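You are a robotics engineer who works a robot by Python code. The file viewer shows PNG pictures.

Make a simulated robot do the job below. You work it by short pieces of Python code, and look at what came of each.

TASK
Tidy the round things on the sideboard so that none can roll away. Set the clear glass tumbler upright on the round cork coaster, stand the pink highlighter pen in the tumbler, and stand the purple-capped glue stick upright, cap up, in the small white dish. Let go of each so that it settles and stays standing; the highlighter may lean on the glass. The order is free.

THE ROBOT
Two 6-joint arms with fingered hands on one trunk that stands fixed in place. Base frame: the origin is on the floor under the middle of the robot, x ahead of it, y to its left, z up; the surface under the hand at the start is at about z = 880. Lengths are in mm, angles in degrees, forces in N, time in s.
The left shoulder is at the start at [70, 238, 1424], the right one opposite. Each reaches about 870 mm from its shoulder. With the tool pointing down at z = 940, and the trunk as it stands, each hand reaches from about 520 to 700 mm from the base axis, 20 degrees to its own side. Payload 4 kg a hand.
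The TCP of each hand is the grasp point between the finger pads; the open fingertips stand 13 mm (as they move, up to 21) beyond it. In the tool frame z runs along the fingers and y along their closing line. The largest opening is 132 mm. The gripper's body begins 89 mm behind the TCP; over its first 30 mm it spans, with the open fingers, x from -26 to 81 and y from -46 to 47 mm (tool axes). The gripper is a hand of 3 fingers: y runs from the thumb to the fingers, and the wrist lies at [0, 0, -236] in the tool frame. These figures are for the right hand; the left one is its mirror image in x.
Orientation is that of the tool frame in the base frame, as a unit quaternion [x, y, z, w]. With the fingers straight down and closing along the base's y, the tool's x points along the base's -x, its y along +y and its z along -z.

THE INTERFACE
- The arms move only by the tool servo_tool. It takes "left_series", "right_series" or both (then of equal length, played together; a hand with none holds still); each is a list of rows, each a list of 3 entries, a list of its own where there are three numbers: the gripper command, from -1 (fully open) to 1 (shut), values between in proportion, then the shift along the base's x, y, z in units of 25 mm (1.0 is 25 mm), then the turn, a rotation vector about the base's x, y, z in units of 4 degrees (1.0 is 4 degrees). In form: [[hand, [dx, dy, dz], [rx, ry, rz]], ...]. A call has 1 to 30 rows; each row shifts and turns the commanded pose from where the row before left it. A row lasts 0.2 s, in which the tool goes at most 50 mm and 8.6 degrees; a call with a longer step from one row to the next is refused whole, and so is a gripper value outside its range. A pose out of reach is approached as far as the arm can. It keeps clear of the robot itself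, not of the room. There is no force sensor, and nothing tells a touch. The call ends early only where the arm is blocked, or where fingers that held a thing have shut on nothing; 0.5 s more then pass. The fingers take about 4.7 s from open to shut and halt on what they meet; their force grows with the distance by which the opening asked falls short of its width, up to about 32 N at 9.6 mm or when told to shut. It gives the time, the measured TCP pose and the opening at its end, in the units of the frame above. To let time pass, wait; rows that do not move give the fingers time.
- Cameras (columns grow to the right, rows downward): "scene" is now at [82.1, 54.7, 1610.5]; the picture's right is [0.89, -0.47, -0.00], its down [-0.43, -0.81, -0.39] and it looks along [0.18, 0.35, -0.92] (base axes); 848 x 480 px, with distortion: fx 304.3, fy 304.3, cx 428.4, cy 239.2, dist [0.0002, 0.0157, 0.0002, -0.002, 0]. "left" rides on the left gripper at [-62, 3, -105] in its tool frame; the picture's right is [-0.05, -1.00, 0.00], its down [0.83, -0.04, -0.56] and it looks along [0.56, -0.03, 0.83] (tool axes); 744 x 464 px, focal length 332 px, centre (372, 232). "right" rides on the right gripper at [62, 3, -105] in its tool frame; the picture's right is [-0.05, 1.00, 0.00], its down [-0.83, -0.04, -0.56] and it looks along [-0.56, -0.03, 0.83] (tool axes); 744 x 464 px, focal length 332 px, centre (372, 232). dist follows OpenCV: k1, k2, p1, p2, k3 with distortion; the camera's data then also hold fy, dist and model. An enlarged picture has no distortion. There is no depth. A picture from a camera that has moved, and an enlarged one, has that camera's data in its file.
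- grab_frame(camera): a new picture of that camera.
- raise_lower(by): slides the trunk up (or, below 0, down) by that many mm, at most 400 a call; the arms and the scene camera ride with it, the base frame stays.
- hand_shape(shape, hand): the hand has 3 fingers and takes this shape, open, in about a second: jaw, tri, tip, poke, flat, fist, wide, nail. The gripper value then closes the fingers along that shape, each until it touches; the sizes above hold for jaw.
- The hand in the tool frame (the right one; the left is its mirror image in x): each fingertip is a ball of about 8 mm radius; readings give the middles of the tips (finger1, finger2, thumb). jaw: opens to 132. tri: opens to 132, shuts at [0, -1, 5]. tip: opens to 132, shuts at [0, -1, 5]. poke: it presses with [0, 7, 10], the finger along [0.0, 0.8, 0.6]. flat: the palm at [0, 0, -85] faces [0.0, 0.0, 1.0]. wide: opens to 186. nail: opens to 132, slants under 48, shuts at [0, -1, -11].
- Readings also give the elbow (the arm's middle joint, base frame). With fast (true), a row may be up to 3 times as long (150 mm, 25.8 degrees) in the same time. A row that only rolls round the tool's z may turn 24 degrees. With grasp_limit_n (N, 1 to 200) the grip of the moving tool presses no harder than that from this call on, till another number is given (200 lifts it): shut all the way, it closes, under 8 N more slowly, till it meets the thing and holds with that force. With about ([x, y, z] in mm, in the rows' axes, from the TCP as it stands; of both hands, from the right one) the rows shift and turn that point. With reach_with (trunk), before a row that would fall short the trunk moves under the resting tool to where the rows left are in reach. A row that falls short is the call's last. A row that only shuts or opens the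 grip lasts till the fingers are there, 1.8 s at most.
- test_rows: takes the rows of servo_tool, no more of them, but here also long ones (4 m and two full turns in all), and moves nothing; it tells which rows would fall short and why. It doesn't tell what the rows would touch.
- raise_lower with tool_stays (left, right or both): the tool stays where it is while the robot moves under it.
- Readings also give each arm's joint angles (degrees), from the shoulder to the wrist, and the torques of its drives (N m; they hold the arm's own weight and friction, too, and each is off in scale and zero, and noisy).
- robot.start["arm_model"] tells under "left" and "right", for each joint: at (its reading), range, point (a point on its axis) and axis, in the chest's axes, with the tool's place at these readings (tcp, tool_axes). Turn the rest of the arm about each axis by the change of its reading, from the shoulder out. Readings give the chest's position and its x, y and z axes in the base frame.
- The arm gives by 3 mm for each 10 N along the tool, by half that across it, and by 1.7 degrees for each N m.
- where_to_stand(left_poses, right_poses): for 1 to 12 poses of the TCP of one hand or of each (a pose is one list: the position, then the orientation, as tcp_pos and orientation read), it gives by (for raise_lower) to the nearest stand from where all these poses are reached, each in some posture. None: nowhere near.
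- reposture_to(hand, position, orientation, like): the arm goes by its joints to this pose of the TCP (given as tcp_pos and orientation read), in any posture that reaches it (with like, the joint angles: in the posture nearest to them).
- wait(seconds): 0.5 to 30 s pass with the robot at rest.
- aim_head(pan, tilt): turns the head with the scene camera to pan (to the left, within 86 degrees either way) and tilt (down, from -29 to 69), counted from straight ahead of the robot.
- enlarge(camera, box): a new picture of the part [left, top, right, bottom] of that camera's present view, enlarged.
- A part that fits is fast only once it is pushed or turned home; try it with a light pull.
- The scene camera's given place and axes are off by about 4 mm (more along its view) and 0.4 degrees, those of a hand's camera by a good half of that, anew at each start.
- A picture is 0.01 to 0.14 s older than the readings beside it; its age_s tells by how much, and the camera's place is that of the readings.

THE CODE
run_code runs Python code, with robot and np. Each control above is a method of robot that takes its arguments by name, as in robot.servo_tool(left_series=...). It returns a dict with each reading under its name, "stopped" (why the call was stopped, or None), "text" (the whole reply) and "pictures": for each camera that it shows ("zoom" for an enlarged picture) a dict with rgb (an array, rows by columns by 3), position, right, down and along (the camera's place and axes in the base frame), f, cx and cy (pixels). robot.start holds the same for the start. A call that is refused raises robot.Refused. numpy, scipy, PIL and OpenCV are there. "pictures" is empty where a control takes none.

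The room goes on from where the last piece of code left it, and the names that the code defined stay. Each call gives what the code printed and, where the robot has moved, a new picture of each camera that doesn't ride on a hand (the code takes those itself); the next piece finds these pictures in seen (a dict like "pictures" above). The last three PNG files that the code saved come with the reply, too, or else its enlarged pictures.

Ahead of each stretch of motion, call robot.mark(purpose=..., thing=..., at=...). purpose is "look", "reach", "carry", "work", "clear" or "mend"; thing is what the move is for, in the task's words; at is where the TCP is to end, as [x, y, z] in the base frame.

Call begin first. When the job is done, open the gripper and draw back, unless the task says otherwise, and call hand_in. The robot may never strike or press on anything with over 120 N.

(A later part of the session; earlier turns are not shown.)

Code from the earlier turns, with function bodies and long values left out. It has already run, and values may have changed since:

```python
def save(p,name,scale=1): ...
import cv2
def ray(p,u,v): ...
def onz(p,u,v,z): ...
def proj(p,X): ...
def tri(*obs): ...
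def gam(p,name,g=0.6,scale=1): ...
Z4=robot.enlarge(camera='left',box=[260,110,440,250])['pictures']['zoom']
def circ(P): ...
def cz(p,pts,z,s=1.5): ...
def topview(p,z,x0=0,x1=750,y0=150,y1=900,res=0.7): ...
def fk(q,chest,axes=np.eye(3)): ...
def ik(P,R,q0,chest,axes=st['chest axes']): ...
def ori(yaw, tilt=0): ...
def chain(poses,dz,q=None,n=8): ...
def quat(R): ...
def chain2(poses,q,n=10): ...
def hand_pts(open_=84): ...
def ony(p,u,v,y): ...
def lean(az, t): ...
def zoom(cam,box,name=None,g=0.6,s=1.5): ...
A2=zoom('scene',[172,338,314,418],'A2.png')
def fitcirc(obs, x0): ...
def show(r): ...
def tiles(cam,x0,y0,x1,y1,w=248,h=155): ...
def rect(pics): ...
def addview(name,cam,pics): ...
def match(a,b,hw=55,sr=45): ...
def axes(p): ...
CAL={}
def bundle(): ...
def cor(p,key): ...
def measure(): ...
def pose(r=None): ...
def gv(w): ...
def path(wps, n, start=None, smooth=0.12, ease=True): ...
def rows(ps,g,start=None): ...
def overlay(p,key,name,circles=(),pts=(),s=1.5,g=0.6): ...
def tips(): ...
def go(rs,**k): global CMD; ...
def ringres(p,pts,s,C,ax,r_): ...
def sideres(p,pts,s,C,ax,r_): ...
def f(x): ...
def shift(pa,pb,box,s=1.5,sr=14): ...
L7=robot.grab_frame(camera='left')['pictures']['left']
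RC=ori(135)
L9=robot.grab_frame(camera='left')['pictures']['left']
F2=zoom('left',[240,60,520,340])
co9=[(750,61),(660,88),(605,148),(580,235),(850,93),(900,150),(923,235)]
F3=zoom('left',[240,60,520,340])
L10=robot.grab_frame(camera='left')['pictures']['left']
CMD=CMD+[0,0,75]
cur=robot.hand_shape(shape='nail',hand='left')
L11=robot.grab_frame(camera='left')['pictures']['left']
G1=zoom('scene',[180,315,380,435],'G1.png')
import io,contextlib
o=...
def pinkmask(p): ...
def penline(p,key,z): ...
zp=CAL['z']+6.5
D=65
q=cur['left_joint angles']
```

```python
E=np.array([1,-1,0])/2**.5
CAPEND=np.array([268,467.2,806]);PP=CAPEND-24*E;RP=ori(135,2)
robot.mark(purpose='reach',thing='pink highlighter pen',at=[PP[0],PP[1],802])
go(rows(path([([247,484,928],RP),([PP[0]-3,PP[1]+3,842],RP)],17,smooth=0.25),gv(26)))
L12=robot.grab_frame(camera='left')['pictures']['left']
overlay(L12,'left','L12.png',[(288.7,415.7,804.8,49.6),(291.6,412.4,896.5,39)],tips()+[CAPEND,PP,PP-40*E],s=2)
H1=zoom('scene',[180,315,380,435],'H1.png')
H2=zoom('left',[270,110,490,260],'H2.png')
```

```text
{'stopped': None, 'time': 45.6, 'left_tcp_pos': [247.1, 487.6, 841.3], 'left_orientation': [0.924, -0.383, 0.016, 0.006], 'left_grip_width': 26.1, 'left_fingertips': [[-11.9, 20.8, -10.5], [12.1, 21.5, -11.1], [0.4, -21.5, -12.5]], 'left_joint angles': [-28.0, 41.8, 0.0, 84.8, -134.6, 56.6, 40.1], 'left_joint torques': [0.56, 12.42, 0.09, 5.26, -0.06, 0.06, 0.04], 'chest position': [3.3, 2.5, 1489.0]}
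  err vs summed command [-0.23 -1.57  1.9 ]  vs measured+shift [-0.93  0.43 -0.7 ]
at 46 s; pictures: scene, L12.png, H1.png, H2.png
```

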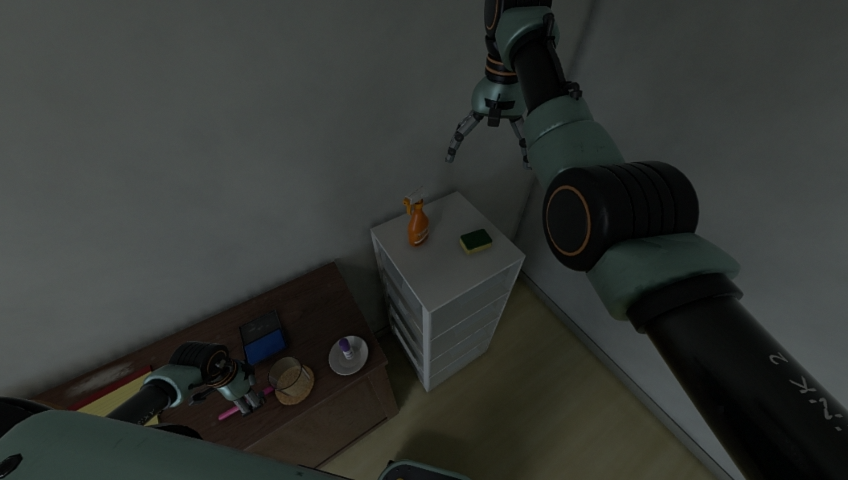

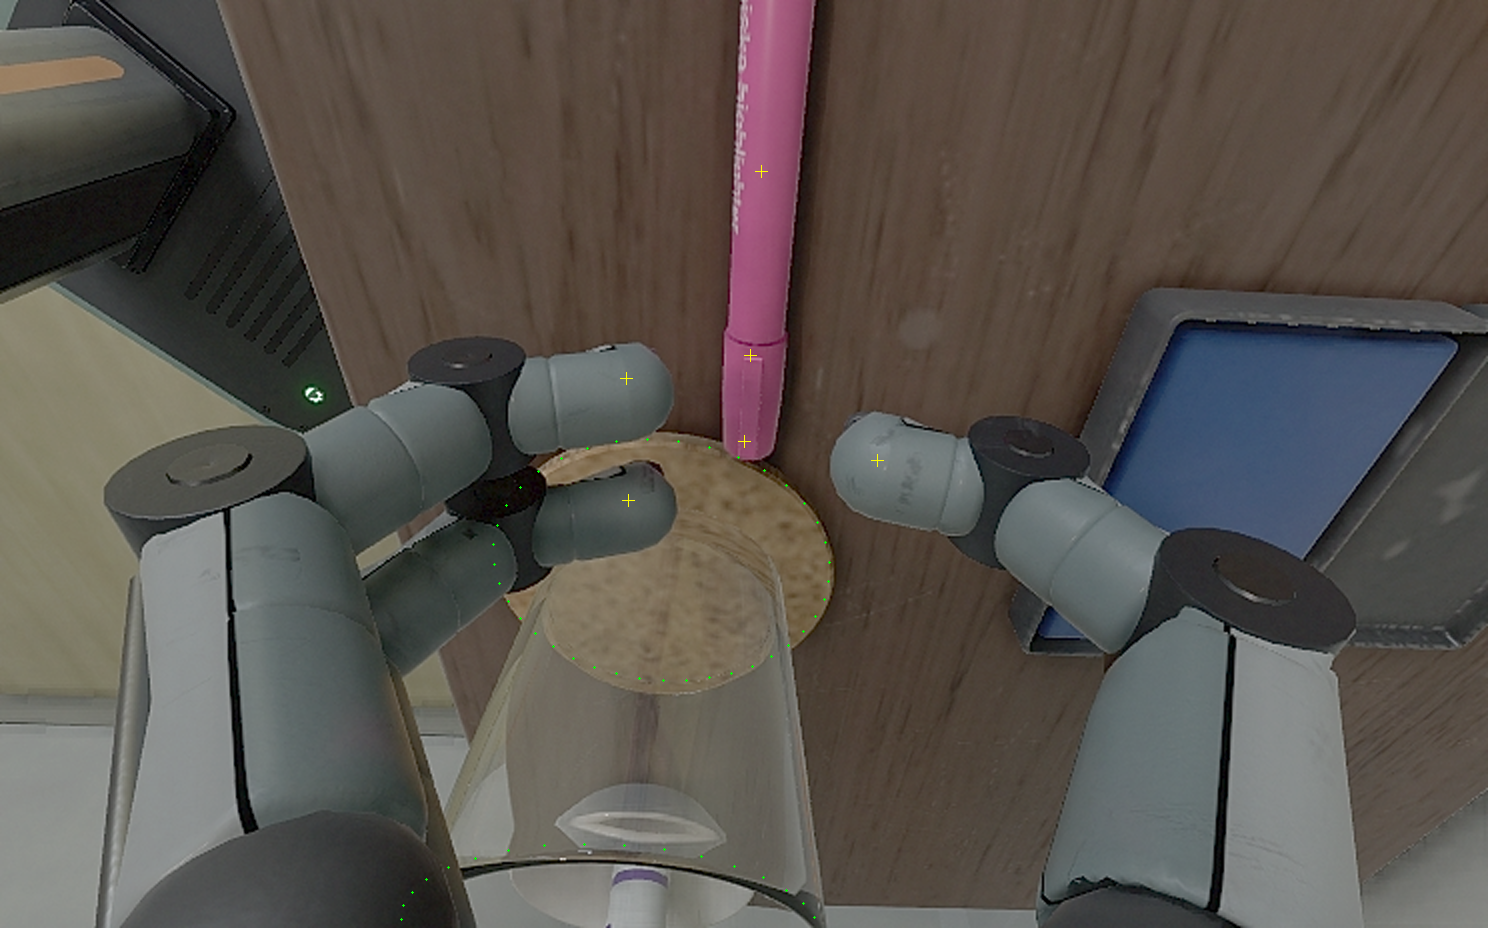

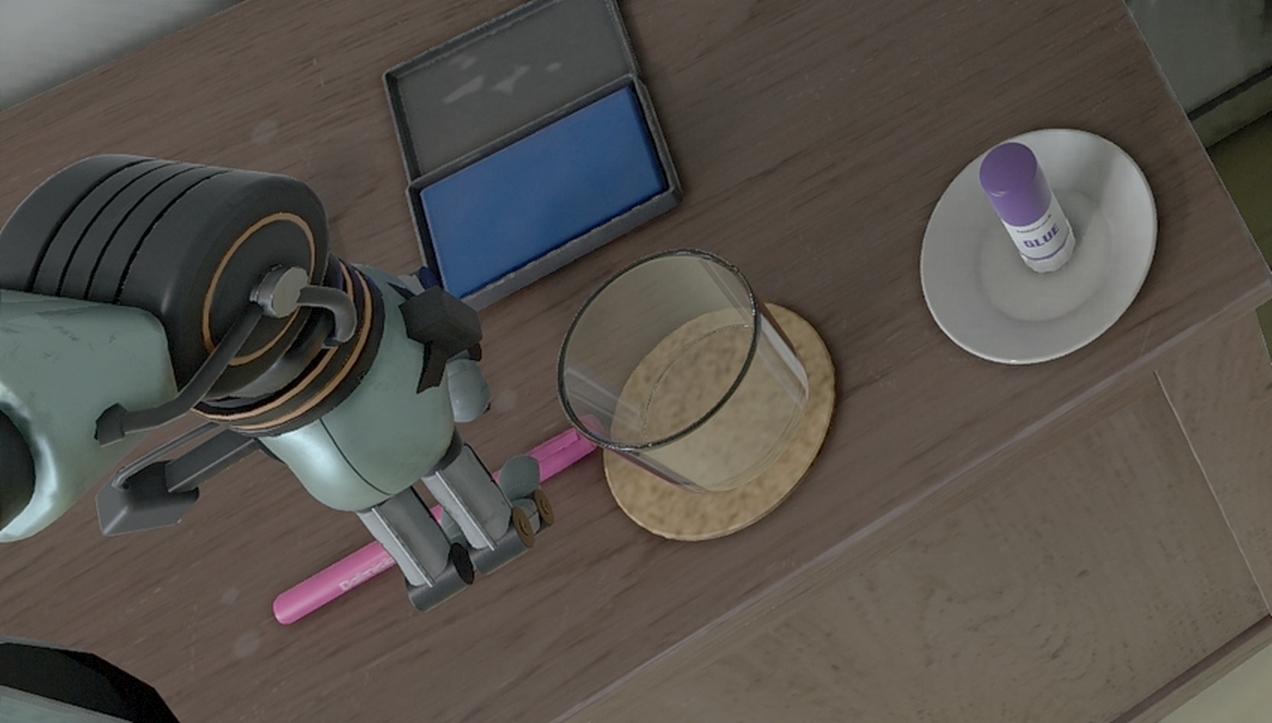

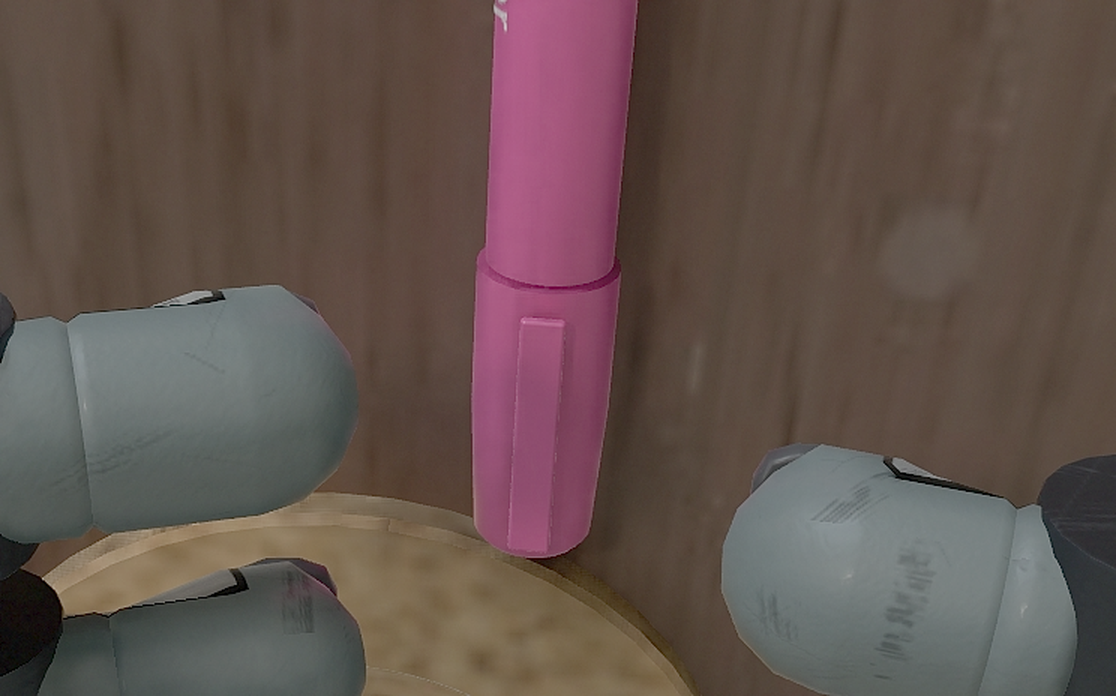

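```python
addview('L12','left',tiles('left',0,0,744,155)+[H2])
with contextlib.redirect_stdout(io.StringIO()) as o: bundle()
print(o.getvalue());print(CAL['L12']-CAL['left'])
p,R=pose();q=cor(L12,'L12')
print('cam in tool given',R.T@(L12['position']-p),'refined',R.T@(q['position']-p),'mount',np.array([-62,3,-105])+R.T@axes(L12)@CAL['left'][:3])
print('cam height over top',q['position'][2]-CAL['z'])
c,e=penline(L12,'L12',CAL['z']+6.8);print(c.sum())
print('step',onz(cor(H2,'L12'),549/1.5,262/1.5,CAL['z']+7))
# fingertip balls seen in the picture
def ballray(pic,pts,s):
    D=np.array([ray(pic,u/s,v/s)[1] for u,v in pts]);n=np.linalg.lstsq(D,np.ones(len(D)),rcond=None)[0];c=1/np.linalg.norm(n);return n*c,np.sqrt(1-c*c)
for pts,t in (([(280,286),(335,330),(358,400),(340,460),(300,500),(260,515)],0),([(820,445),(760,482),(728,535),(724,590),(750,645),(800,678)],2)):
    d,sn=ballray(cor(H2,'L12'),pts,1.5);dt=R.T@d;tt=np.array(cur['left_fingertips'][t]);m=np.array([-62,3,-105])+R.T@axes(L12)@CAL['left'][:3];L=(tt-m)@dt
    print('tip',tt,'seen',m+L*dt,'radius',L*sn)
```

```text
L0 L12 3 [8.36 4.8 ]
L1 L12 3 [8.21 3.26]
S1 L12 4 [ 10.79 -10.56]
S2 L12 2 [11.21 -9.76]
S11 L12 3 [ 10.8 -10.7]
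z 800.1 +- 1.6 left [-1.68  1.22 -1.24 -0.05 -0.1   0.05] [0.21 0.88 1.25 0.05 0.04 0.05] scene [ 1.95 -0.06  5.47  0.44  0.04 -0.39] rms 0.25100832124525535

[-0.52 -0.56  0.11  0.03 -0.04 -0.02]
cam in tool given [ -61.27    2.95 -105.76] refined [ -61.23    5.15 -107.06] mount [ -61.59    4.66 -106.71]
cam height over top 146.0667784078546
L12 butt [203.25 533.28] cap [271.73 463.68] len 97.6 dir -45.5 widths [12.31 12.92 13.27 13.61 13.62 14.48 14.19 12.79]
736.0684397857751
step [246.62 489.02 807.14]
tip [-11.9  20.8 -10.5] seen [-10.77  21.71 -11.27] radius 8.245523420624801
tip [  0.4 -21.5 -12.5] seen [  0.16 -22.47 -12.63] radius 9.001468410562047
at 46 s; pictures: 139_zoom.png, 140_zoom.png, 141_zoom.png
```

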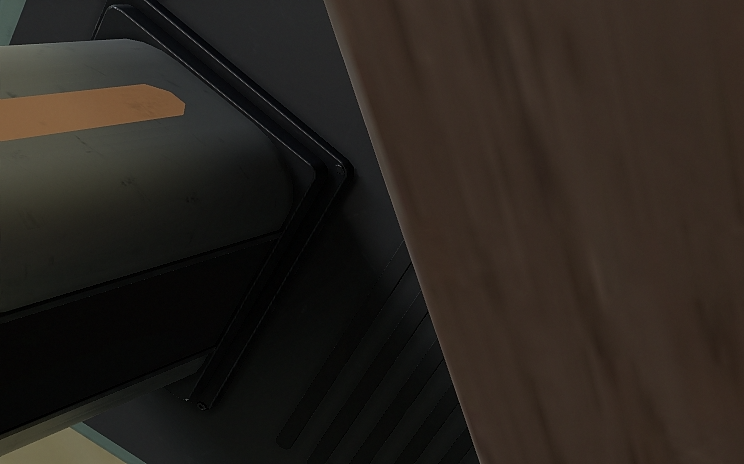

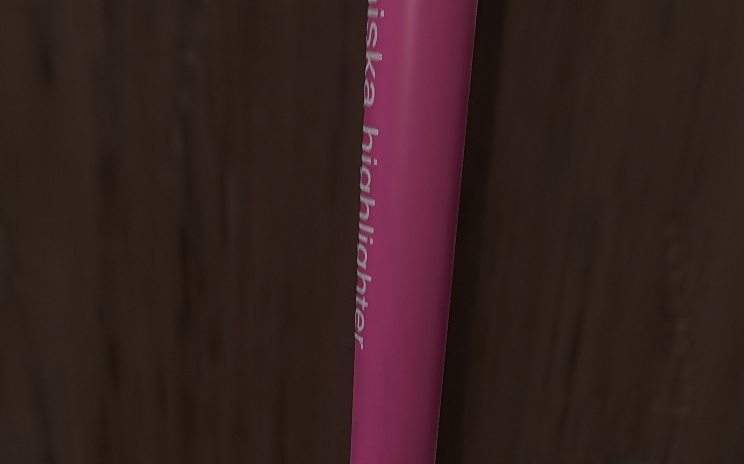

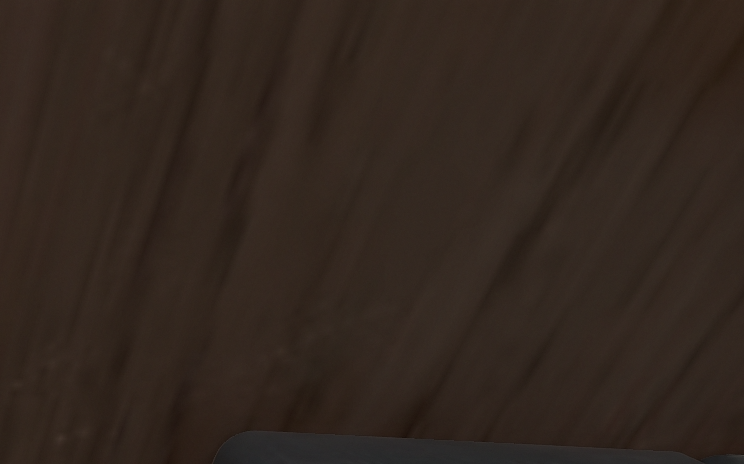

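```python
robot.mark(purpose='reach',thing='pink highlighter pen',at=[251.3,484.7,797.3])
go(rows(path([([251,485,815],RP),([251.3,484.7,797.3],RP)],8),gv(26)))
L13=robot.grab_frame(camera='left')['pictures']['left']
overlay(L13,'left','L13.png',[(288.7,415.7,805.5,49.6)],tips()+[CAPEND,PP,PP-40*E],s=2)
H3=zoom('left',[270,110,490,260],'H3.png')
print('finger',shift(L12,L13,(400,330,530,440),2),'thumb',shift(L12,L13,(965,420,1085,520),2))
H4=zoom('scene',[200,335,342,425],'H4.png')
```

```text
{'stopped': None, 'time': 47.5, 'left_tcp_pos': [251.8, 484.5, 798.2], 'left_orientation': [0.924, -0.383, 0.016, 0.006], 'left_grip_width': 26.1, 'left_fingertips': [[-11.9, 20.8, -10.5], [12.1, 21.5, -11.1], [0.4, -21.5, -12.5]], 'left_joint angles': [-20.9, 34.6, 0.0, 73.2, -138.2, 54.3, 32.5], 'left_joint torques': [0.77, 11.86, -0.04, 5.01, -0.05, -0.05, 0.03], 'chest position': [3.4, 2.4, 1489.0]}
  err vs summed command [ 0.27 -1.77  2.8 ]  vs measured+shift [ 0.5 -0.2  0.9]
finger [-0.   -0.01  0.98] thumb [-0.01  0.02  0.99]
at 48 s; pictures: scene, L13.png, H3.png, H4.png
```

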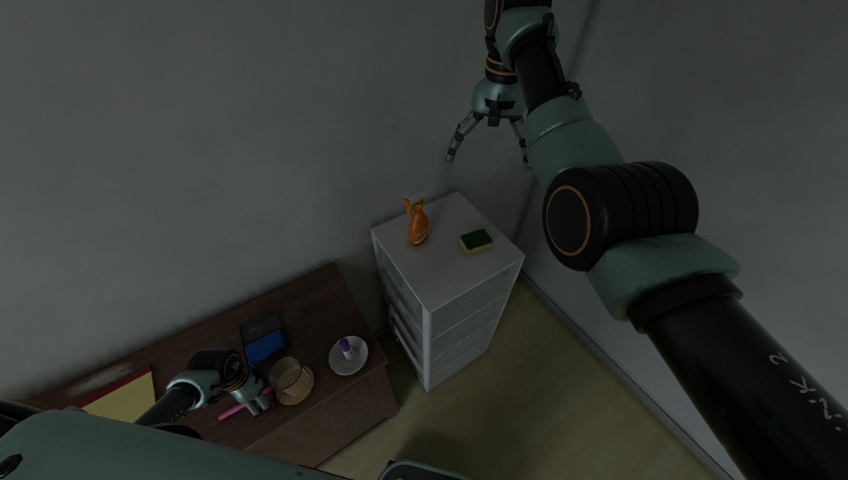

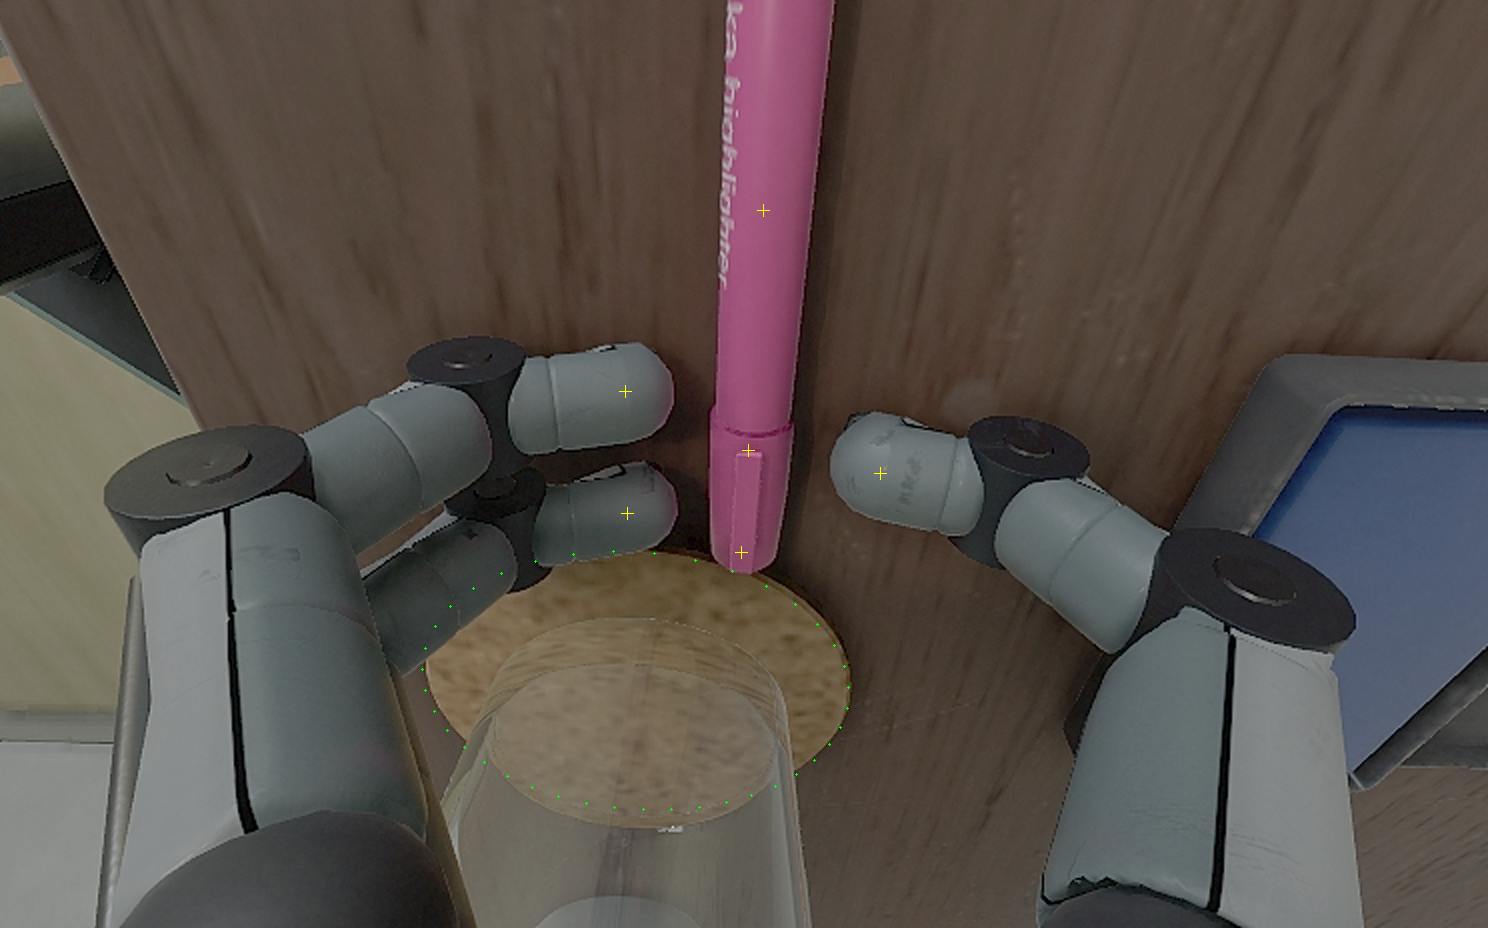

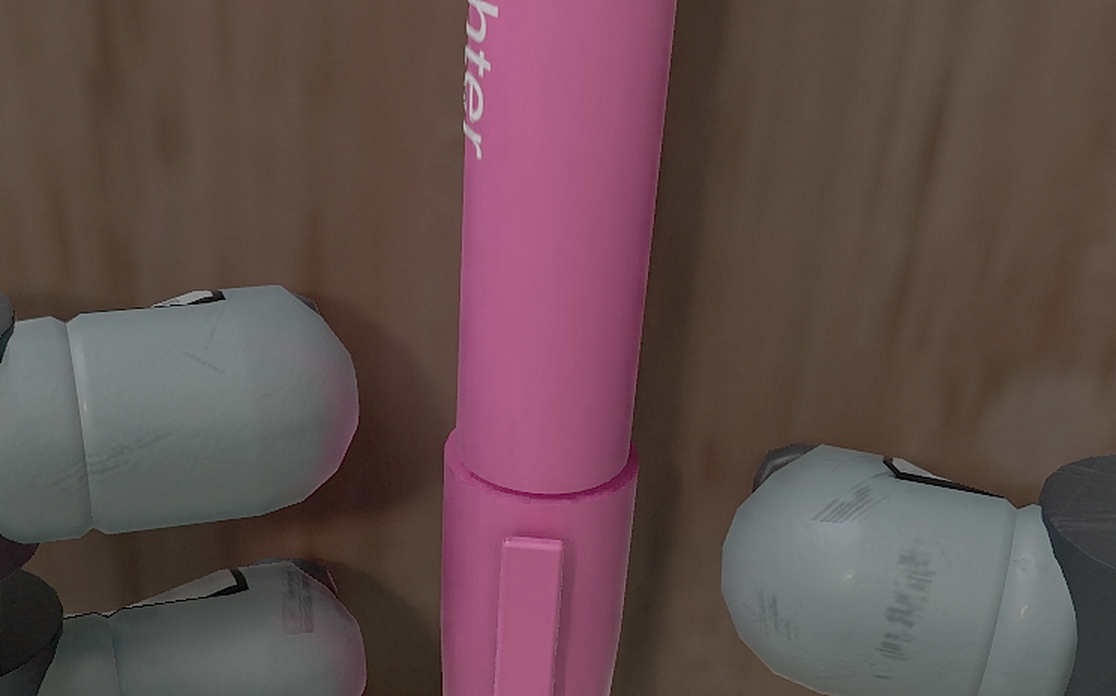

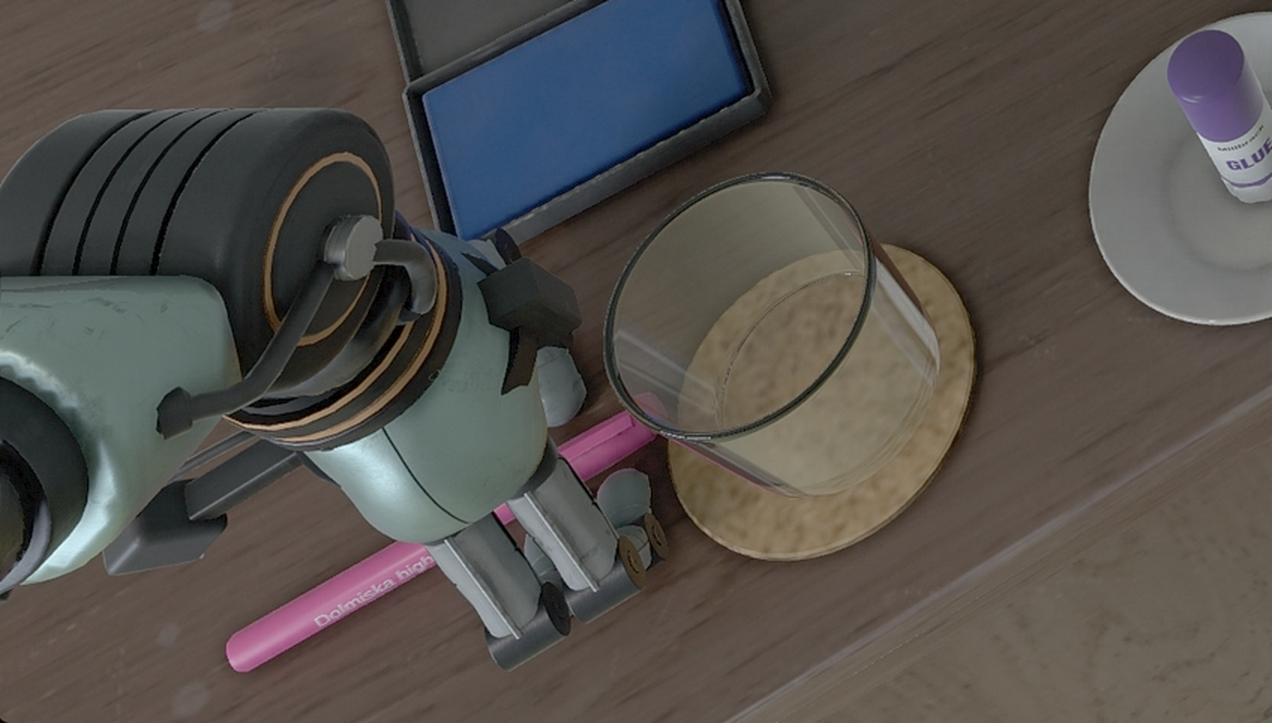

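```python
go([[gv(26),[0,0,-2.2/25],[0,0,0]],[1,[0,0,0],[0,0,0]]],grasp_limit_n=5)
L14=robot.grab_frame(camera='left')['pictures']['left']
overlay(L14,'left','L14.png',[],tips(),s=2)
H5=zoom('left',[270,140,490,300],'H5.png')
```

```text
{'stopped': None, 'time': 49.2, 'left_tcp_pos': [250.2, 484.1, 795.9], 'left_orientation': [0.924, -0.382, 0.016, 0.004], 'left_grip_width': 10.9, 'left_fingertips': [[-12.2, 12.3, -11.1], [12.4, 12.0, -10.8], [0.2, -15.0, -11.6]], 'left_joint angles': [-20.6, 34.4, 0.0, 72.6, -138.2, 54.2, 32.1], 'left_joint torques': [0.39, 11.59, -0.14, 4.34, 0.01, -0.04, -0.02], 'chest position': [3.2, 1.9, 1489.0]}
  err vs summed command [-1.33 -2.17  2.7 ]  vs measured+shift [-1.6 -0.4 -0.1]
at 49 s; pictures: scene, L14.png, H5.png
```

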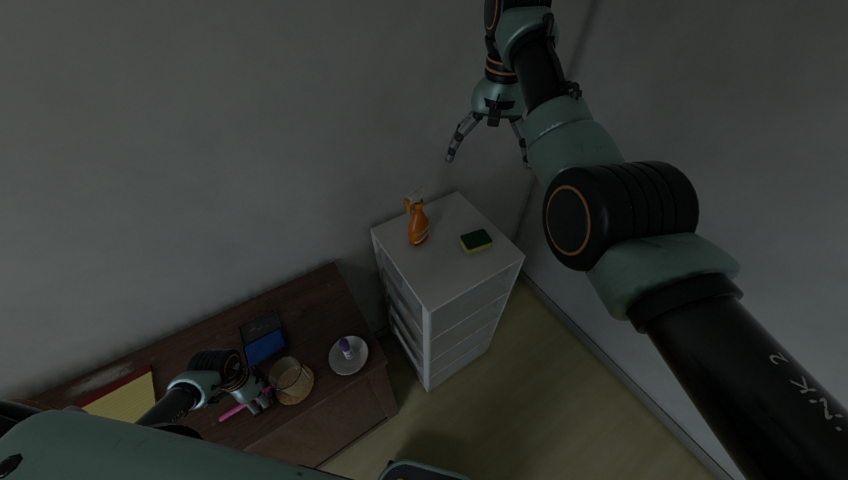

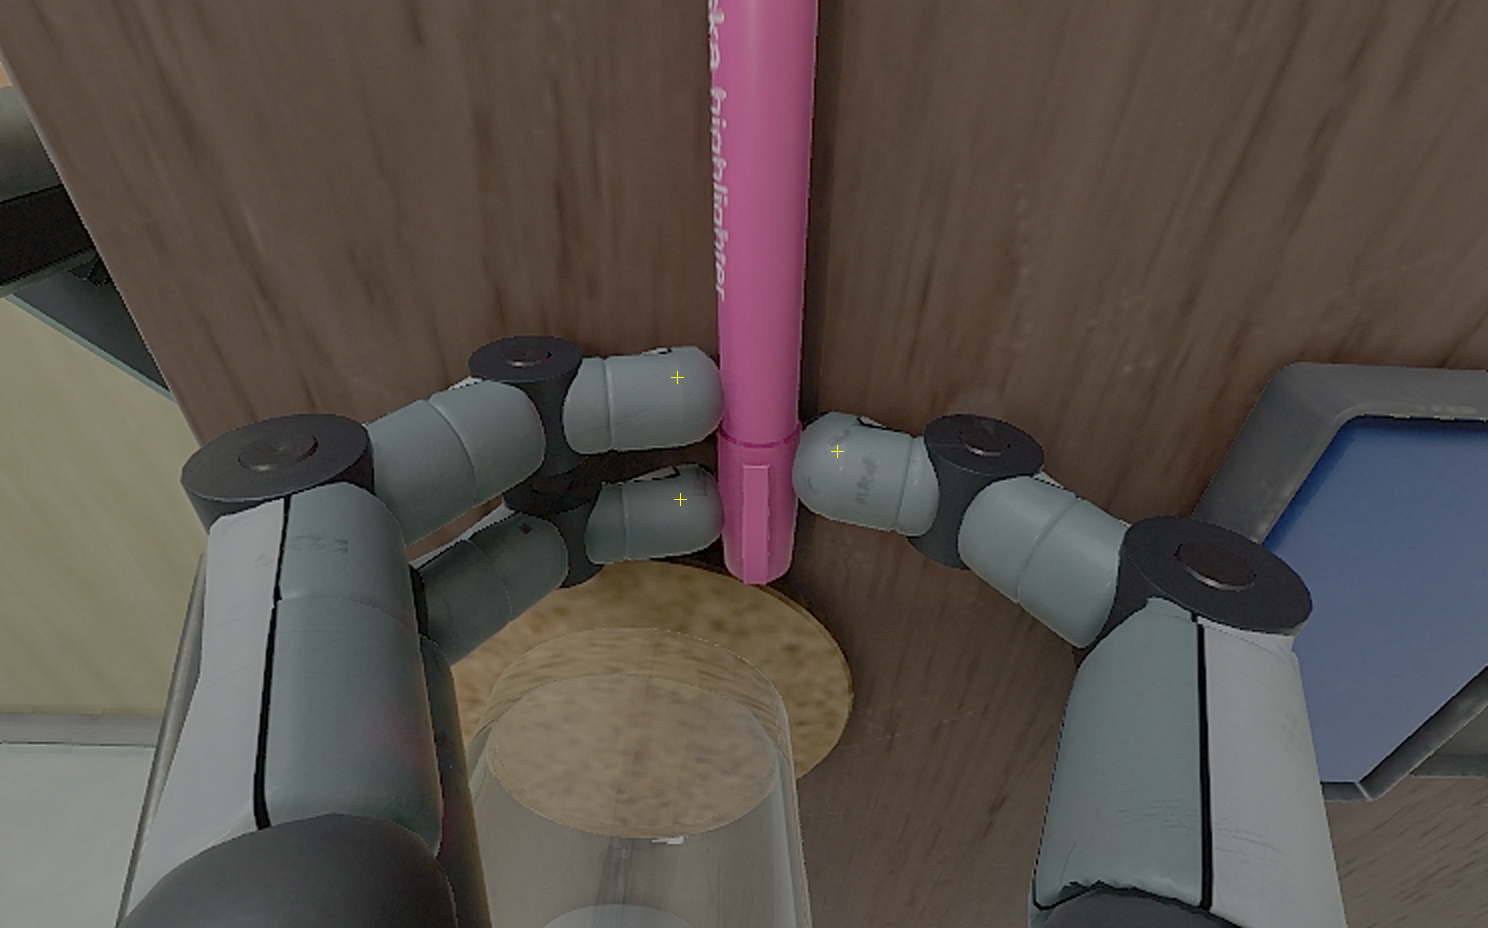

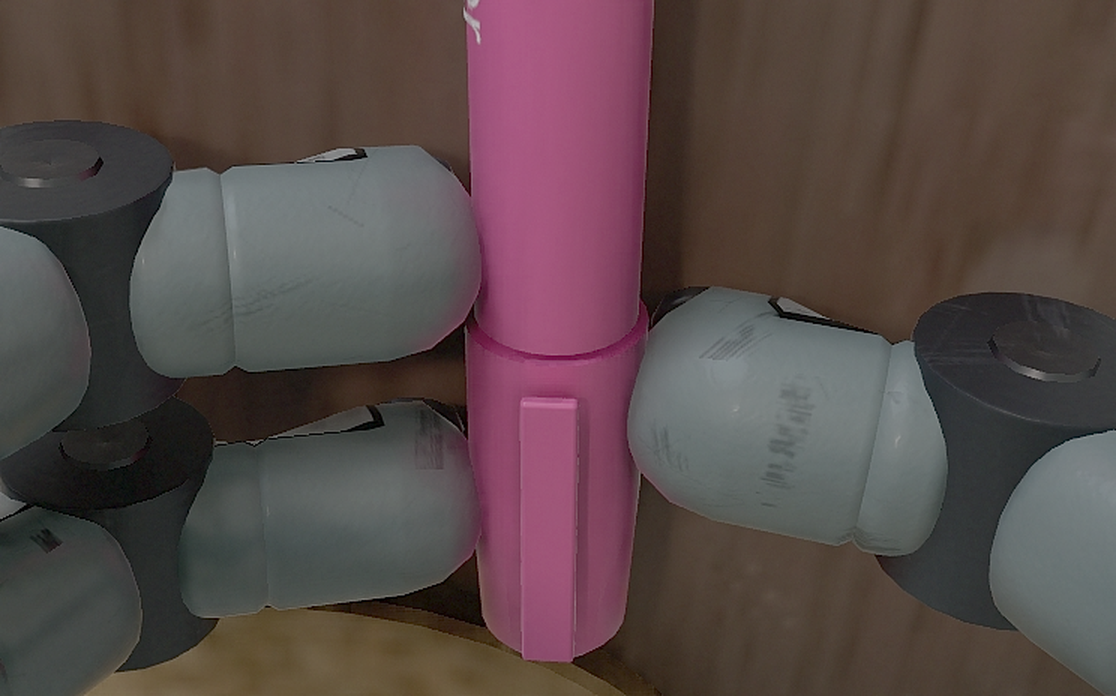

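```python
GC=np.array([291.6,412.4]);ZR=897.0;ZF=814.5
PENP=np.array([[x,-1.4,-10.3+0.035*min(x,0)] for x in np.linspace(-107.5,24.5,23)])
def seg(a,b,n=4): return np.linspace(np.array(a,float),np.array(b,float),n)
HP=np.concatenate([np.concatenate([seg([x,s*13,-11],[x,s*34,-15]),seg([x,s*34,-15],[x,s*55,-36]),seg([x,s*55,-36],[x,s*35,-89])]) for x,s in((-12,1),(12,1),(0,-1))]+[np.array([[x,y,z] for x in(-18,18) for y in(-36,0,36) for z in(-97,-130)]),np.array([[30,0,-108],[-65,0,-108],[-80,0,-120]])])
def clr(P,r_):
    d=np.linalg.norm(P[:,:2]-GC,axis=1);z=P[:,2];rw=39-(ZR-np.minimum(z,ZR))*0.06
    return (np.hypot(d-rw,np.maximum(z-ZR,0))-1.2-r_).min()
def check(ps,verbose=True):
    q=np.array(cur['left_joint angles']);ch=np.array(cur['chest position'])
    for p,R in ps:
        q1,e=ik(p,R,q,ch);dq=np.abs(q1-q).max();q=q1
        pen=PENP@R.T+p;h=HP@R.T+p
        print(np.round(p),np.round(q),'e%.1f dq%.0f'%(e,dq),'foot',np.round(pen[0]),'pen-glass %.0f hand-glass %.0f low %.0f'%(clr(pen,6.5),clr(h,10),h[:,2].min()-810))
p,R=pose()
lift=[(p+np.array([-.4,.4,8])*k,R) for k in (1,2,3,4,5)]
ps=path([([232,468,885],ori(133,15)),([228,440,935],ori(133,42)),([240,432,985],ori(138,65)),([272,424,1022],ori(142,74)),([296,409,1022],ori(142,74))],20,start=lift[-1],smooth=0.2)
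check(lift+ps)
print(robot.test_rows(left_series=rows(lift+ps,1))['text'])
```

```text
[250. 484. 804.] [ -22.   36.    0.   76. -138.   55.   34.] e0.0 dq3 foot [174. 562. 814.] pen-glass 19 hand-glass 14 low 4
[249. 485. 812.] [ -24.   37.    0.   78. -137.   56.   36.] e0.0 dq2 foot [174. 562. 822.] pen-glass 19 hand-glass 20 low 12
[249. 485. 820.] [ -25.   38.    0.   80. -137.   56.   37.] e0.0 dq2 foot [174. 562. 830.] pen-glass 19 hand-glass 24 low 20
[249. 486. 828.] [ -26.   40.    0.   82. -136.   57.   38.] e0.0 dq2 foot [173. 563. 838.] pen-glass 19 hand-glass 24 low 28
[248. 486. 836.] [ -27.   41.    0.   84. -135.   57.   40.] e0.0 dq2 foot [173. 563. 846.] pen-glass 19 hand-glass 24 low 36
[247. 484. 841.] [ -29.   42.    0.   85. -133.   56.   40.] e0.0 dq2 foot [171. 562. 849.] pen-glass 18 hand-glass 24 low 41
[244. 481. 850.] [ -32.   45.    0.   88. -129.   52.   39.] e0.0 dq4 foot [169. 559. 853.] pen-glass 16 hand-glass 24 low 50
[239. 476. 864.] [ -37.   49.    0.   91. -122.   47.   39.] e0.0 dq7 foot [165. 555. 860.] pen-glass 14 hand-glass 23 low 63
[235. 470. 877.] [ -42.   54.    0.   93. -114.   41.   36.] e0.0 dq7 foot [162. 550. 866.] pen-glass 13 hand-glass 23 low 75
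[232. 465. 889.] [ -47.   58.    0.   94. -104.   34.   31.] e0.0 dq10 foot [161. 544. 870.] pen-glass 14 hand-glass 24 low 86
[231. 460. 900.] [-51.  61.   0.  94. -89.  28.  20.] e0.0 dq15 foot [161. 537. 871.] pen-glass 22 hand-glass 28 low 95
[230. 454. 910.] [-54.  64.   0.  93. -69.  24.   3.] e0.0 dq20 foot [162. 529. 871.] pen-glass 31 hand-glass 33 low 104
[229. 449. 919.] [-57.  65.   0.  92. -48.  24. -17.] e0.0 dq21 foot [164. 521. 872.] pen-glass 40 hand-glass 37 low 112
[229. 444. 929.] [-58.  65.   0.  91. -32.  27. -32.] e0.0 dq16 foot [167. 513. 873.] pen-glass 47 hand-glass 42 low 121
[230. 440. 940.] [-59.  64.   0.  89. -21.  31. -43.] e0.0 dq11 foot [171. 505. 875.] pen-glass 53 hand-glass 49 low 129
[232. 438. 951.] [-59.  63.   0.  87. -14.  36. -50.] e0.0 dq8 foot [176. 496. 879.] pen-glass 57 hand-glass 57 low 139
[234. 436. 962.] [-58.  61.   0.  85.  -9.  41. -54.] e0.0 dq5 foot [183. 489. 883.] pen-glass 59 hand-glass 64 low 148
[238. 434. 973.] [-57.  59.   0.  83.  -6.  47. -56.] e0.0 dq5 foot [190. 481. 888.] pen-glass 58 hand-glass 70 low 155
[243. 432. 984.] [-56.  57.   0.  81.  -5.  52. -57.] e0.0 dq5 foot [200. 472. 893.] pen-glass 53 hand-glass 76 low 154
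[250. 430. 996.] [-56.  57.   0.  82.  -1.  53. -59.] e0.0 dq3 foot [211. 466. 902.] pen-glass 47 hand-glass 84 low 158
[ 260.  427. 1007.] [-56.  57.   0.  82.   1.  54. -60.] e0.0 dq3 foot [223. 459. 910.] pen-glass 38 hand-glass 92 low 162
[ 271.  422. 1015.] [-54.  56.   0.  83.   2.  55. -60.] e0.0 dq1 foot [237. 451. 916.] pen-glass 26 hand-glass 99 low 163
[ 283.  417. 1020.] [-54.  56.   0.  84.   3.  53. -60.] e0.0 dq2 foot [250. 444. 921.] pen-glass 20 hand-glass 104 low 166
[ 292.  412. 1022.] [-53.  56.   0.  85.   2.  52. -59.] e0.0 dq2 foot [258. 439. 922.] pen-glass 18 hand-glass 106 low 168
[ 296.  409. 1022.] [-52.  56.   0.  86.   2.  51. -59.] e0.0 dq1 foot [263. 437. 923.] pen-glass 18 hand-glass 106 low 168
every row is in reach
left fingertips at the last pose, as now bent (base frame): [[278.0, 408.0, 1013.0], [284.0, 404.0, 1036.0], [297.0, 428.0, 1025.0]]
at 49 s; pictures: scene
```

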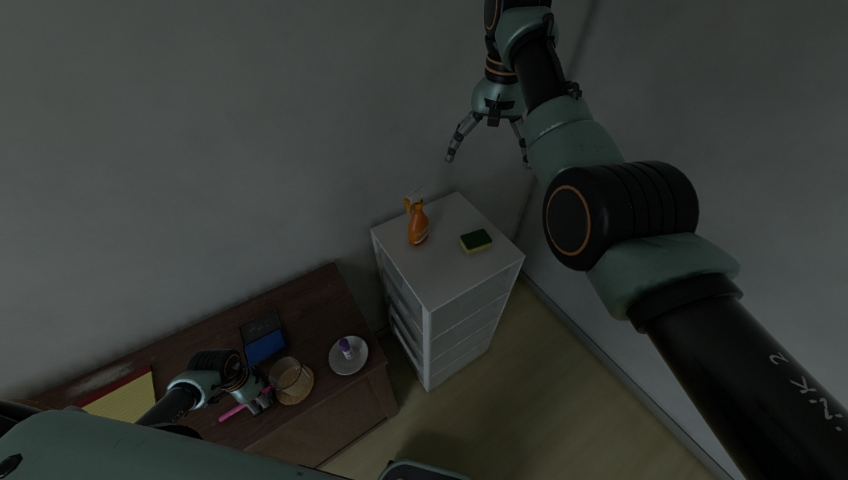

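```python
robot.mark(purpose='carry',thing='pink highlighter pen',at=[310,398,922])
go(rows(lift,1))
L15=robot.grab_frame(camera='left')['pictures']['left']
p,R=pose();overlay(L15,'left','L15.png',[],list(PENP[8::2]@R.T+p),s=2)
H6=zoom('left',[270,140,490,300]);print('cap',shift(H5,H6,(480,320,630,430)))
H7=zoom('scene',[180,335,342,435]);overlay(H7,'S11','H7.png',[(291.6,412.4,897,39)],list(PENP[::2]@R.T+p))
for tilt in (65,70,75,80,85):
    o=[]
    for off in (-20,-15,-10,0):
        R1=ori(142,tilt);d=-np.array([np.cos(np.radians(142)),np.sin(np.radians(142))])
        foot=np.r_[GC+off*d,ZF+5*np.cos(np.radians(tilt))];p1=foot-R1@PENP[0]
        HO=HP.copy();HO[:36,1]+=np.sign(HO[:36,1])*np.clip((HO[:36,2]+89)/78,0,1)*9
        o.append('%.0f/%.0f/%.0f'%(clr(PENP@R1.T+p1,6.5),clr(HP@R1.T+p1,10),clr(HO@R1.T+p1,10)))
    print(tilt,o)
```

```text
{'stopped': None, 'time': 50.7, 'left_tcp_pos': [248.7, 483.3, 834.7], 'left_orientation': [0.924, -0.383, 0.016, 0.006], 'left_grip_width': 9.9, 'left_fingertips': [[-11.8, 12.2, -10.8], [12.4, 12.0, -10.8], [0.2, -15.0, -11.6]], 'left_joint angles': [-26.6, 40.1, 0.0, 83.0, -135.8, 56.6, 38.9], 'left_joint torques': [0.77, 11.49, 0.06, 4.48, 0.11, -0.05, -0.04], 'chest position': [3.2, 2.5, 1489.0]}
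  err vs summed command [-0.83 -4.97  1.5 ]  vs measured+shift [ 0.5 -2.8 -1.2]
cap [-0.31 -4.66  0.96]
65 ['6/-4/-6', '4/-5/-6', '-0/-6/-6', '-7/-3/-0']
70 ['6/-2/-2', '11/-2/-2', '8/-2/-3', '-2/-3/-3']
75 ['6/1/-0', '11/0/-0', '15/0/-0', '6/-0/-1']
80 ['6/2/1', '11/2/1', '16/2/1', '14/1/1']
85 ['6/2/2', '11/2/2', '16/2/2', '21/2/2']
at 51 s; pictures: scene, L15.png, H7.png
```

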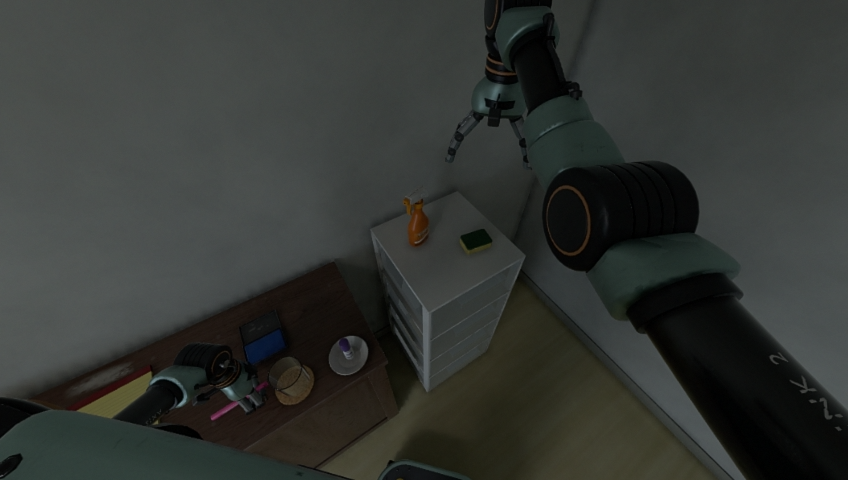

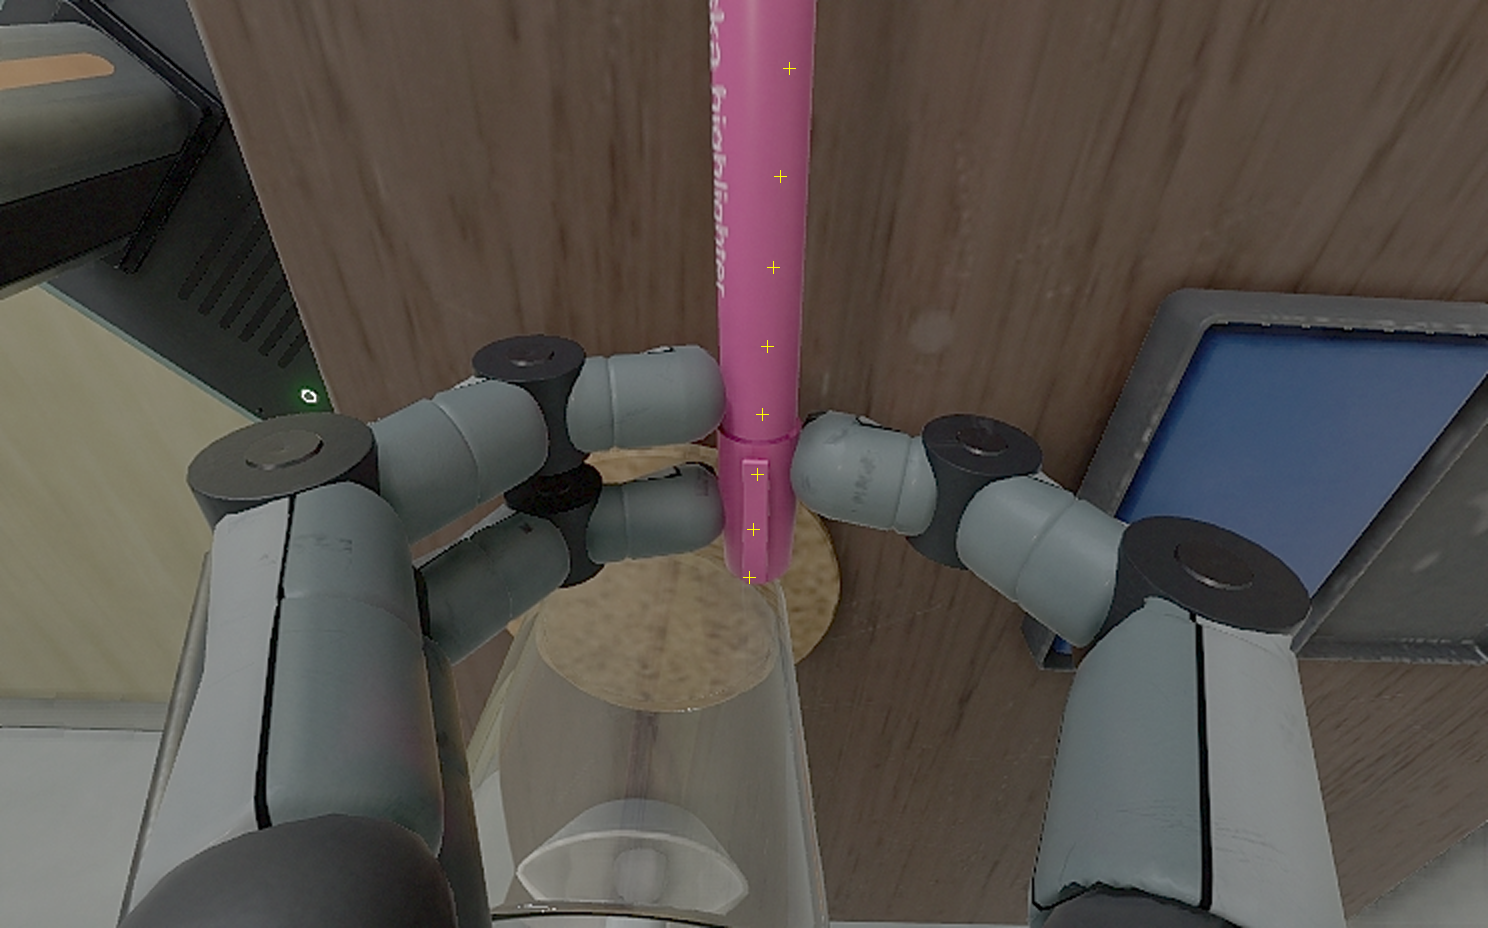

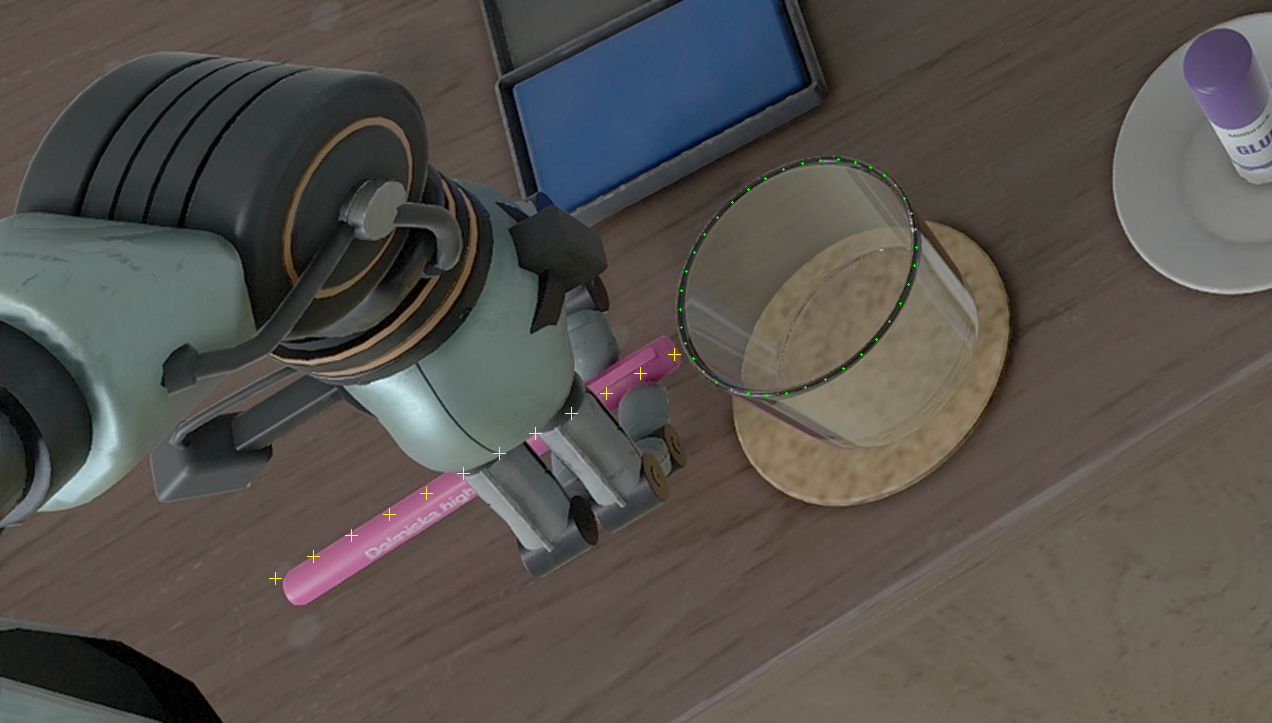

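```python
PENP=seg([-107.5,3.5,-9.5],[24.5,-2.3,-9.8],23)
RI=ori(141,79);dI=-np.array([np.cos(np.radians(141)),np.sin(np.radians(141))])
PH=np.r_[GC-6*dI,ZR+20]-RI@PENP[0];print(PH)
ps=path([([231,469,885],ori(133,15)),([228,440,935],ori(133,42)),([240,432,987],ori(138,65)),([278,420,1025],RI),(PH,RI)],25,smooth=0.2)
check(ps[2::2])
robot.mark(purpose='carry',thing='pink highlighter pen',at=[303,407,926])
go(rows(ps,1))
L16=robot.grab_frame(camera='left')['pictures']['left']
p,R=pose();overlay(L16,'left','L16.png',[],list(PENP[8::2]@R.T+p),s=2)
H8=zoom('left',[270,140,490,300]);print('cap',shift(H6,H8,(480,320,630,430)))
H9=zoom('scene',[185,325,347,425]);overlay(H9,'S11','H9.png',[(291.6,412.4,897,39)],list(PENP[::2]@R.T+p))
```

```text
[ 312.33  400.12 1020.71]
[240. 477. 859.] [ -35.   48.    0.   90. -124.   49.   39.] e0.0 dq11 foot [163. 552. 853.] pen-glass 15 hand-glass 23 low 58
[234. 469. 881.] [ -43.   55.    0.   93. -112.   39.   36.] e0.0 dq12 foot [158. 544. 863.] pen-glass 13 hand-glass 24 low 78
[230. 461. 899.] [-51.  61.   0.  94. -89.  28.  20.] e0.0 dq23 foot [158. 533. 866.] pen-glass 21 hand-glass 28 low 95
[229. 451. 916.] [-56.  64.   0.  93. -56.  23. -10.] e0.0 dq33 foot [161. 519. 868.] pen-glass 36 hand-glass 36 low 109
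[229. 443. 933.] [-58.  65.   0.  90. -28.  28. -36.] e0.0 dq27 foot [167. 505. 870.] pen-glass 48 hand-glass 44 low 123
[232. 438. 951.] [-59.  63.   0.  88. -13.  36. -50.] e0.0 dq15 foot [175. 491. 876.] pen-glass 56 hand-glass 57 low 139
[236. 435. 970.] [-58.  61.   0.  84.  -6.  44. -56.] e0.0 dq9 foot [186. 478. 884.] pen-glass 57 hand-glass 68 low 156
[245. 431. 989.] [-56.  57.   0.  81.  -4.  52. -58.] e0.0 dq8 foot [204. 463. 895.] pen-glass 48 hand-glass 79 low 155
[ 260.  426. 1007.] [-53.  55.   0.  80.  -2.  57. -59.] e0.0 dq5 foot [227. 450. 907.] pen-glass 30 hand-glass 92 low 157
[ 280.  418. 1019.] [-48.  51.   0.  78.  -3.  61. -57.] e0.0 dq5 foot [254. 434. 915.] pen-glass 11 hand-glass 101 low 153
[ 301.  407. 1022.] [-46.  51.   0.  80.  -4.  58. -55.] e0.0 dq3 foot [276. 423. 918.] pen-glass 22 hand-glass 95 low 156
[ 312.  400. 1021.] [-44.  50.   0.  81.  -6.  56. -54.] e0.0 dq2 foot [287. 416. 917.] pen-glass 31 hand-glass 87 low 155
{'stopped': None, 'time': 55.9, 'left_tcp_pos': [314.7, 404.7, 1022.4], 'left_orientation': [0.728, -0.258, 0.599, 0.212], 'left_grip_width': 10.0, 'left_fingertips': [[-11.8, 12.2, -10.8], [12.4, 12.0, -10.8], [0.2, -15.0, -11.6]], 'left_joint angles': [-43.5, 49.8, 0.0, 79.5, -7.1, 57.1, -53.2], 'left_joint torques': [-1.8, 11.62, 0.09, 3.06, 0.4, 0.46, 0.02], 'chest position': [3.0, 2.5, 1489.0]}
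  err vs summed command [ 1.54 -0.39  3.19]  vs measured+shift [2.37 4.58 1.69]
cap [3.84 4.46 0.76]
at 56 s; pictures: scene, L16.png, H9.png
```

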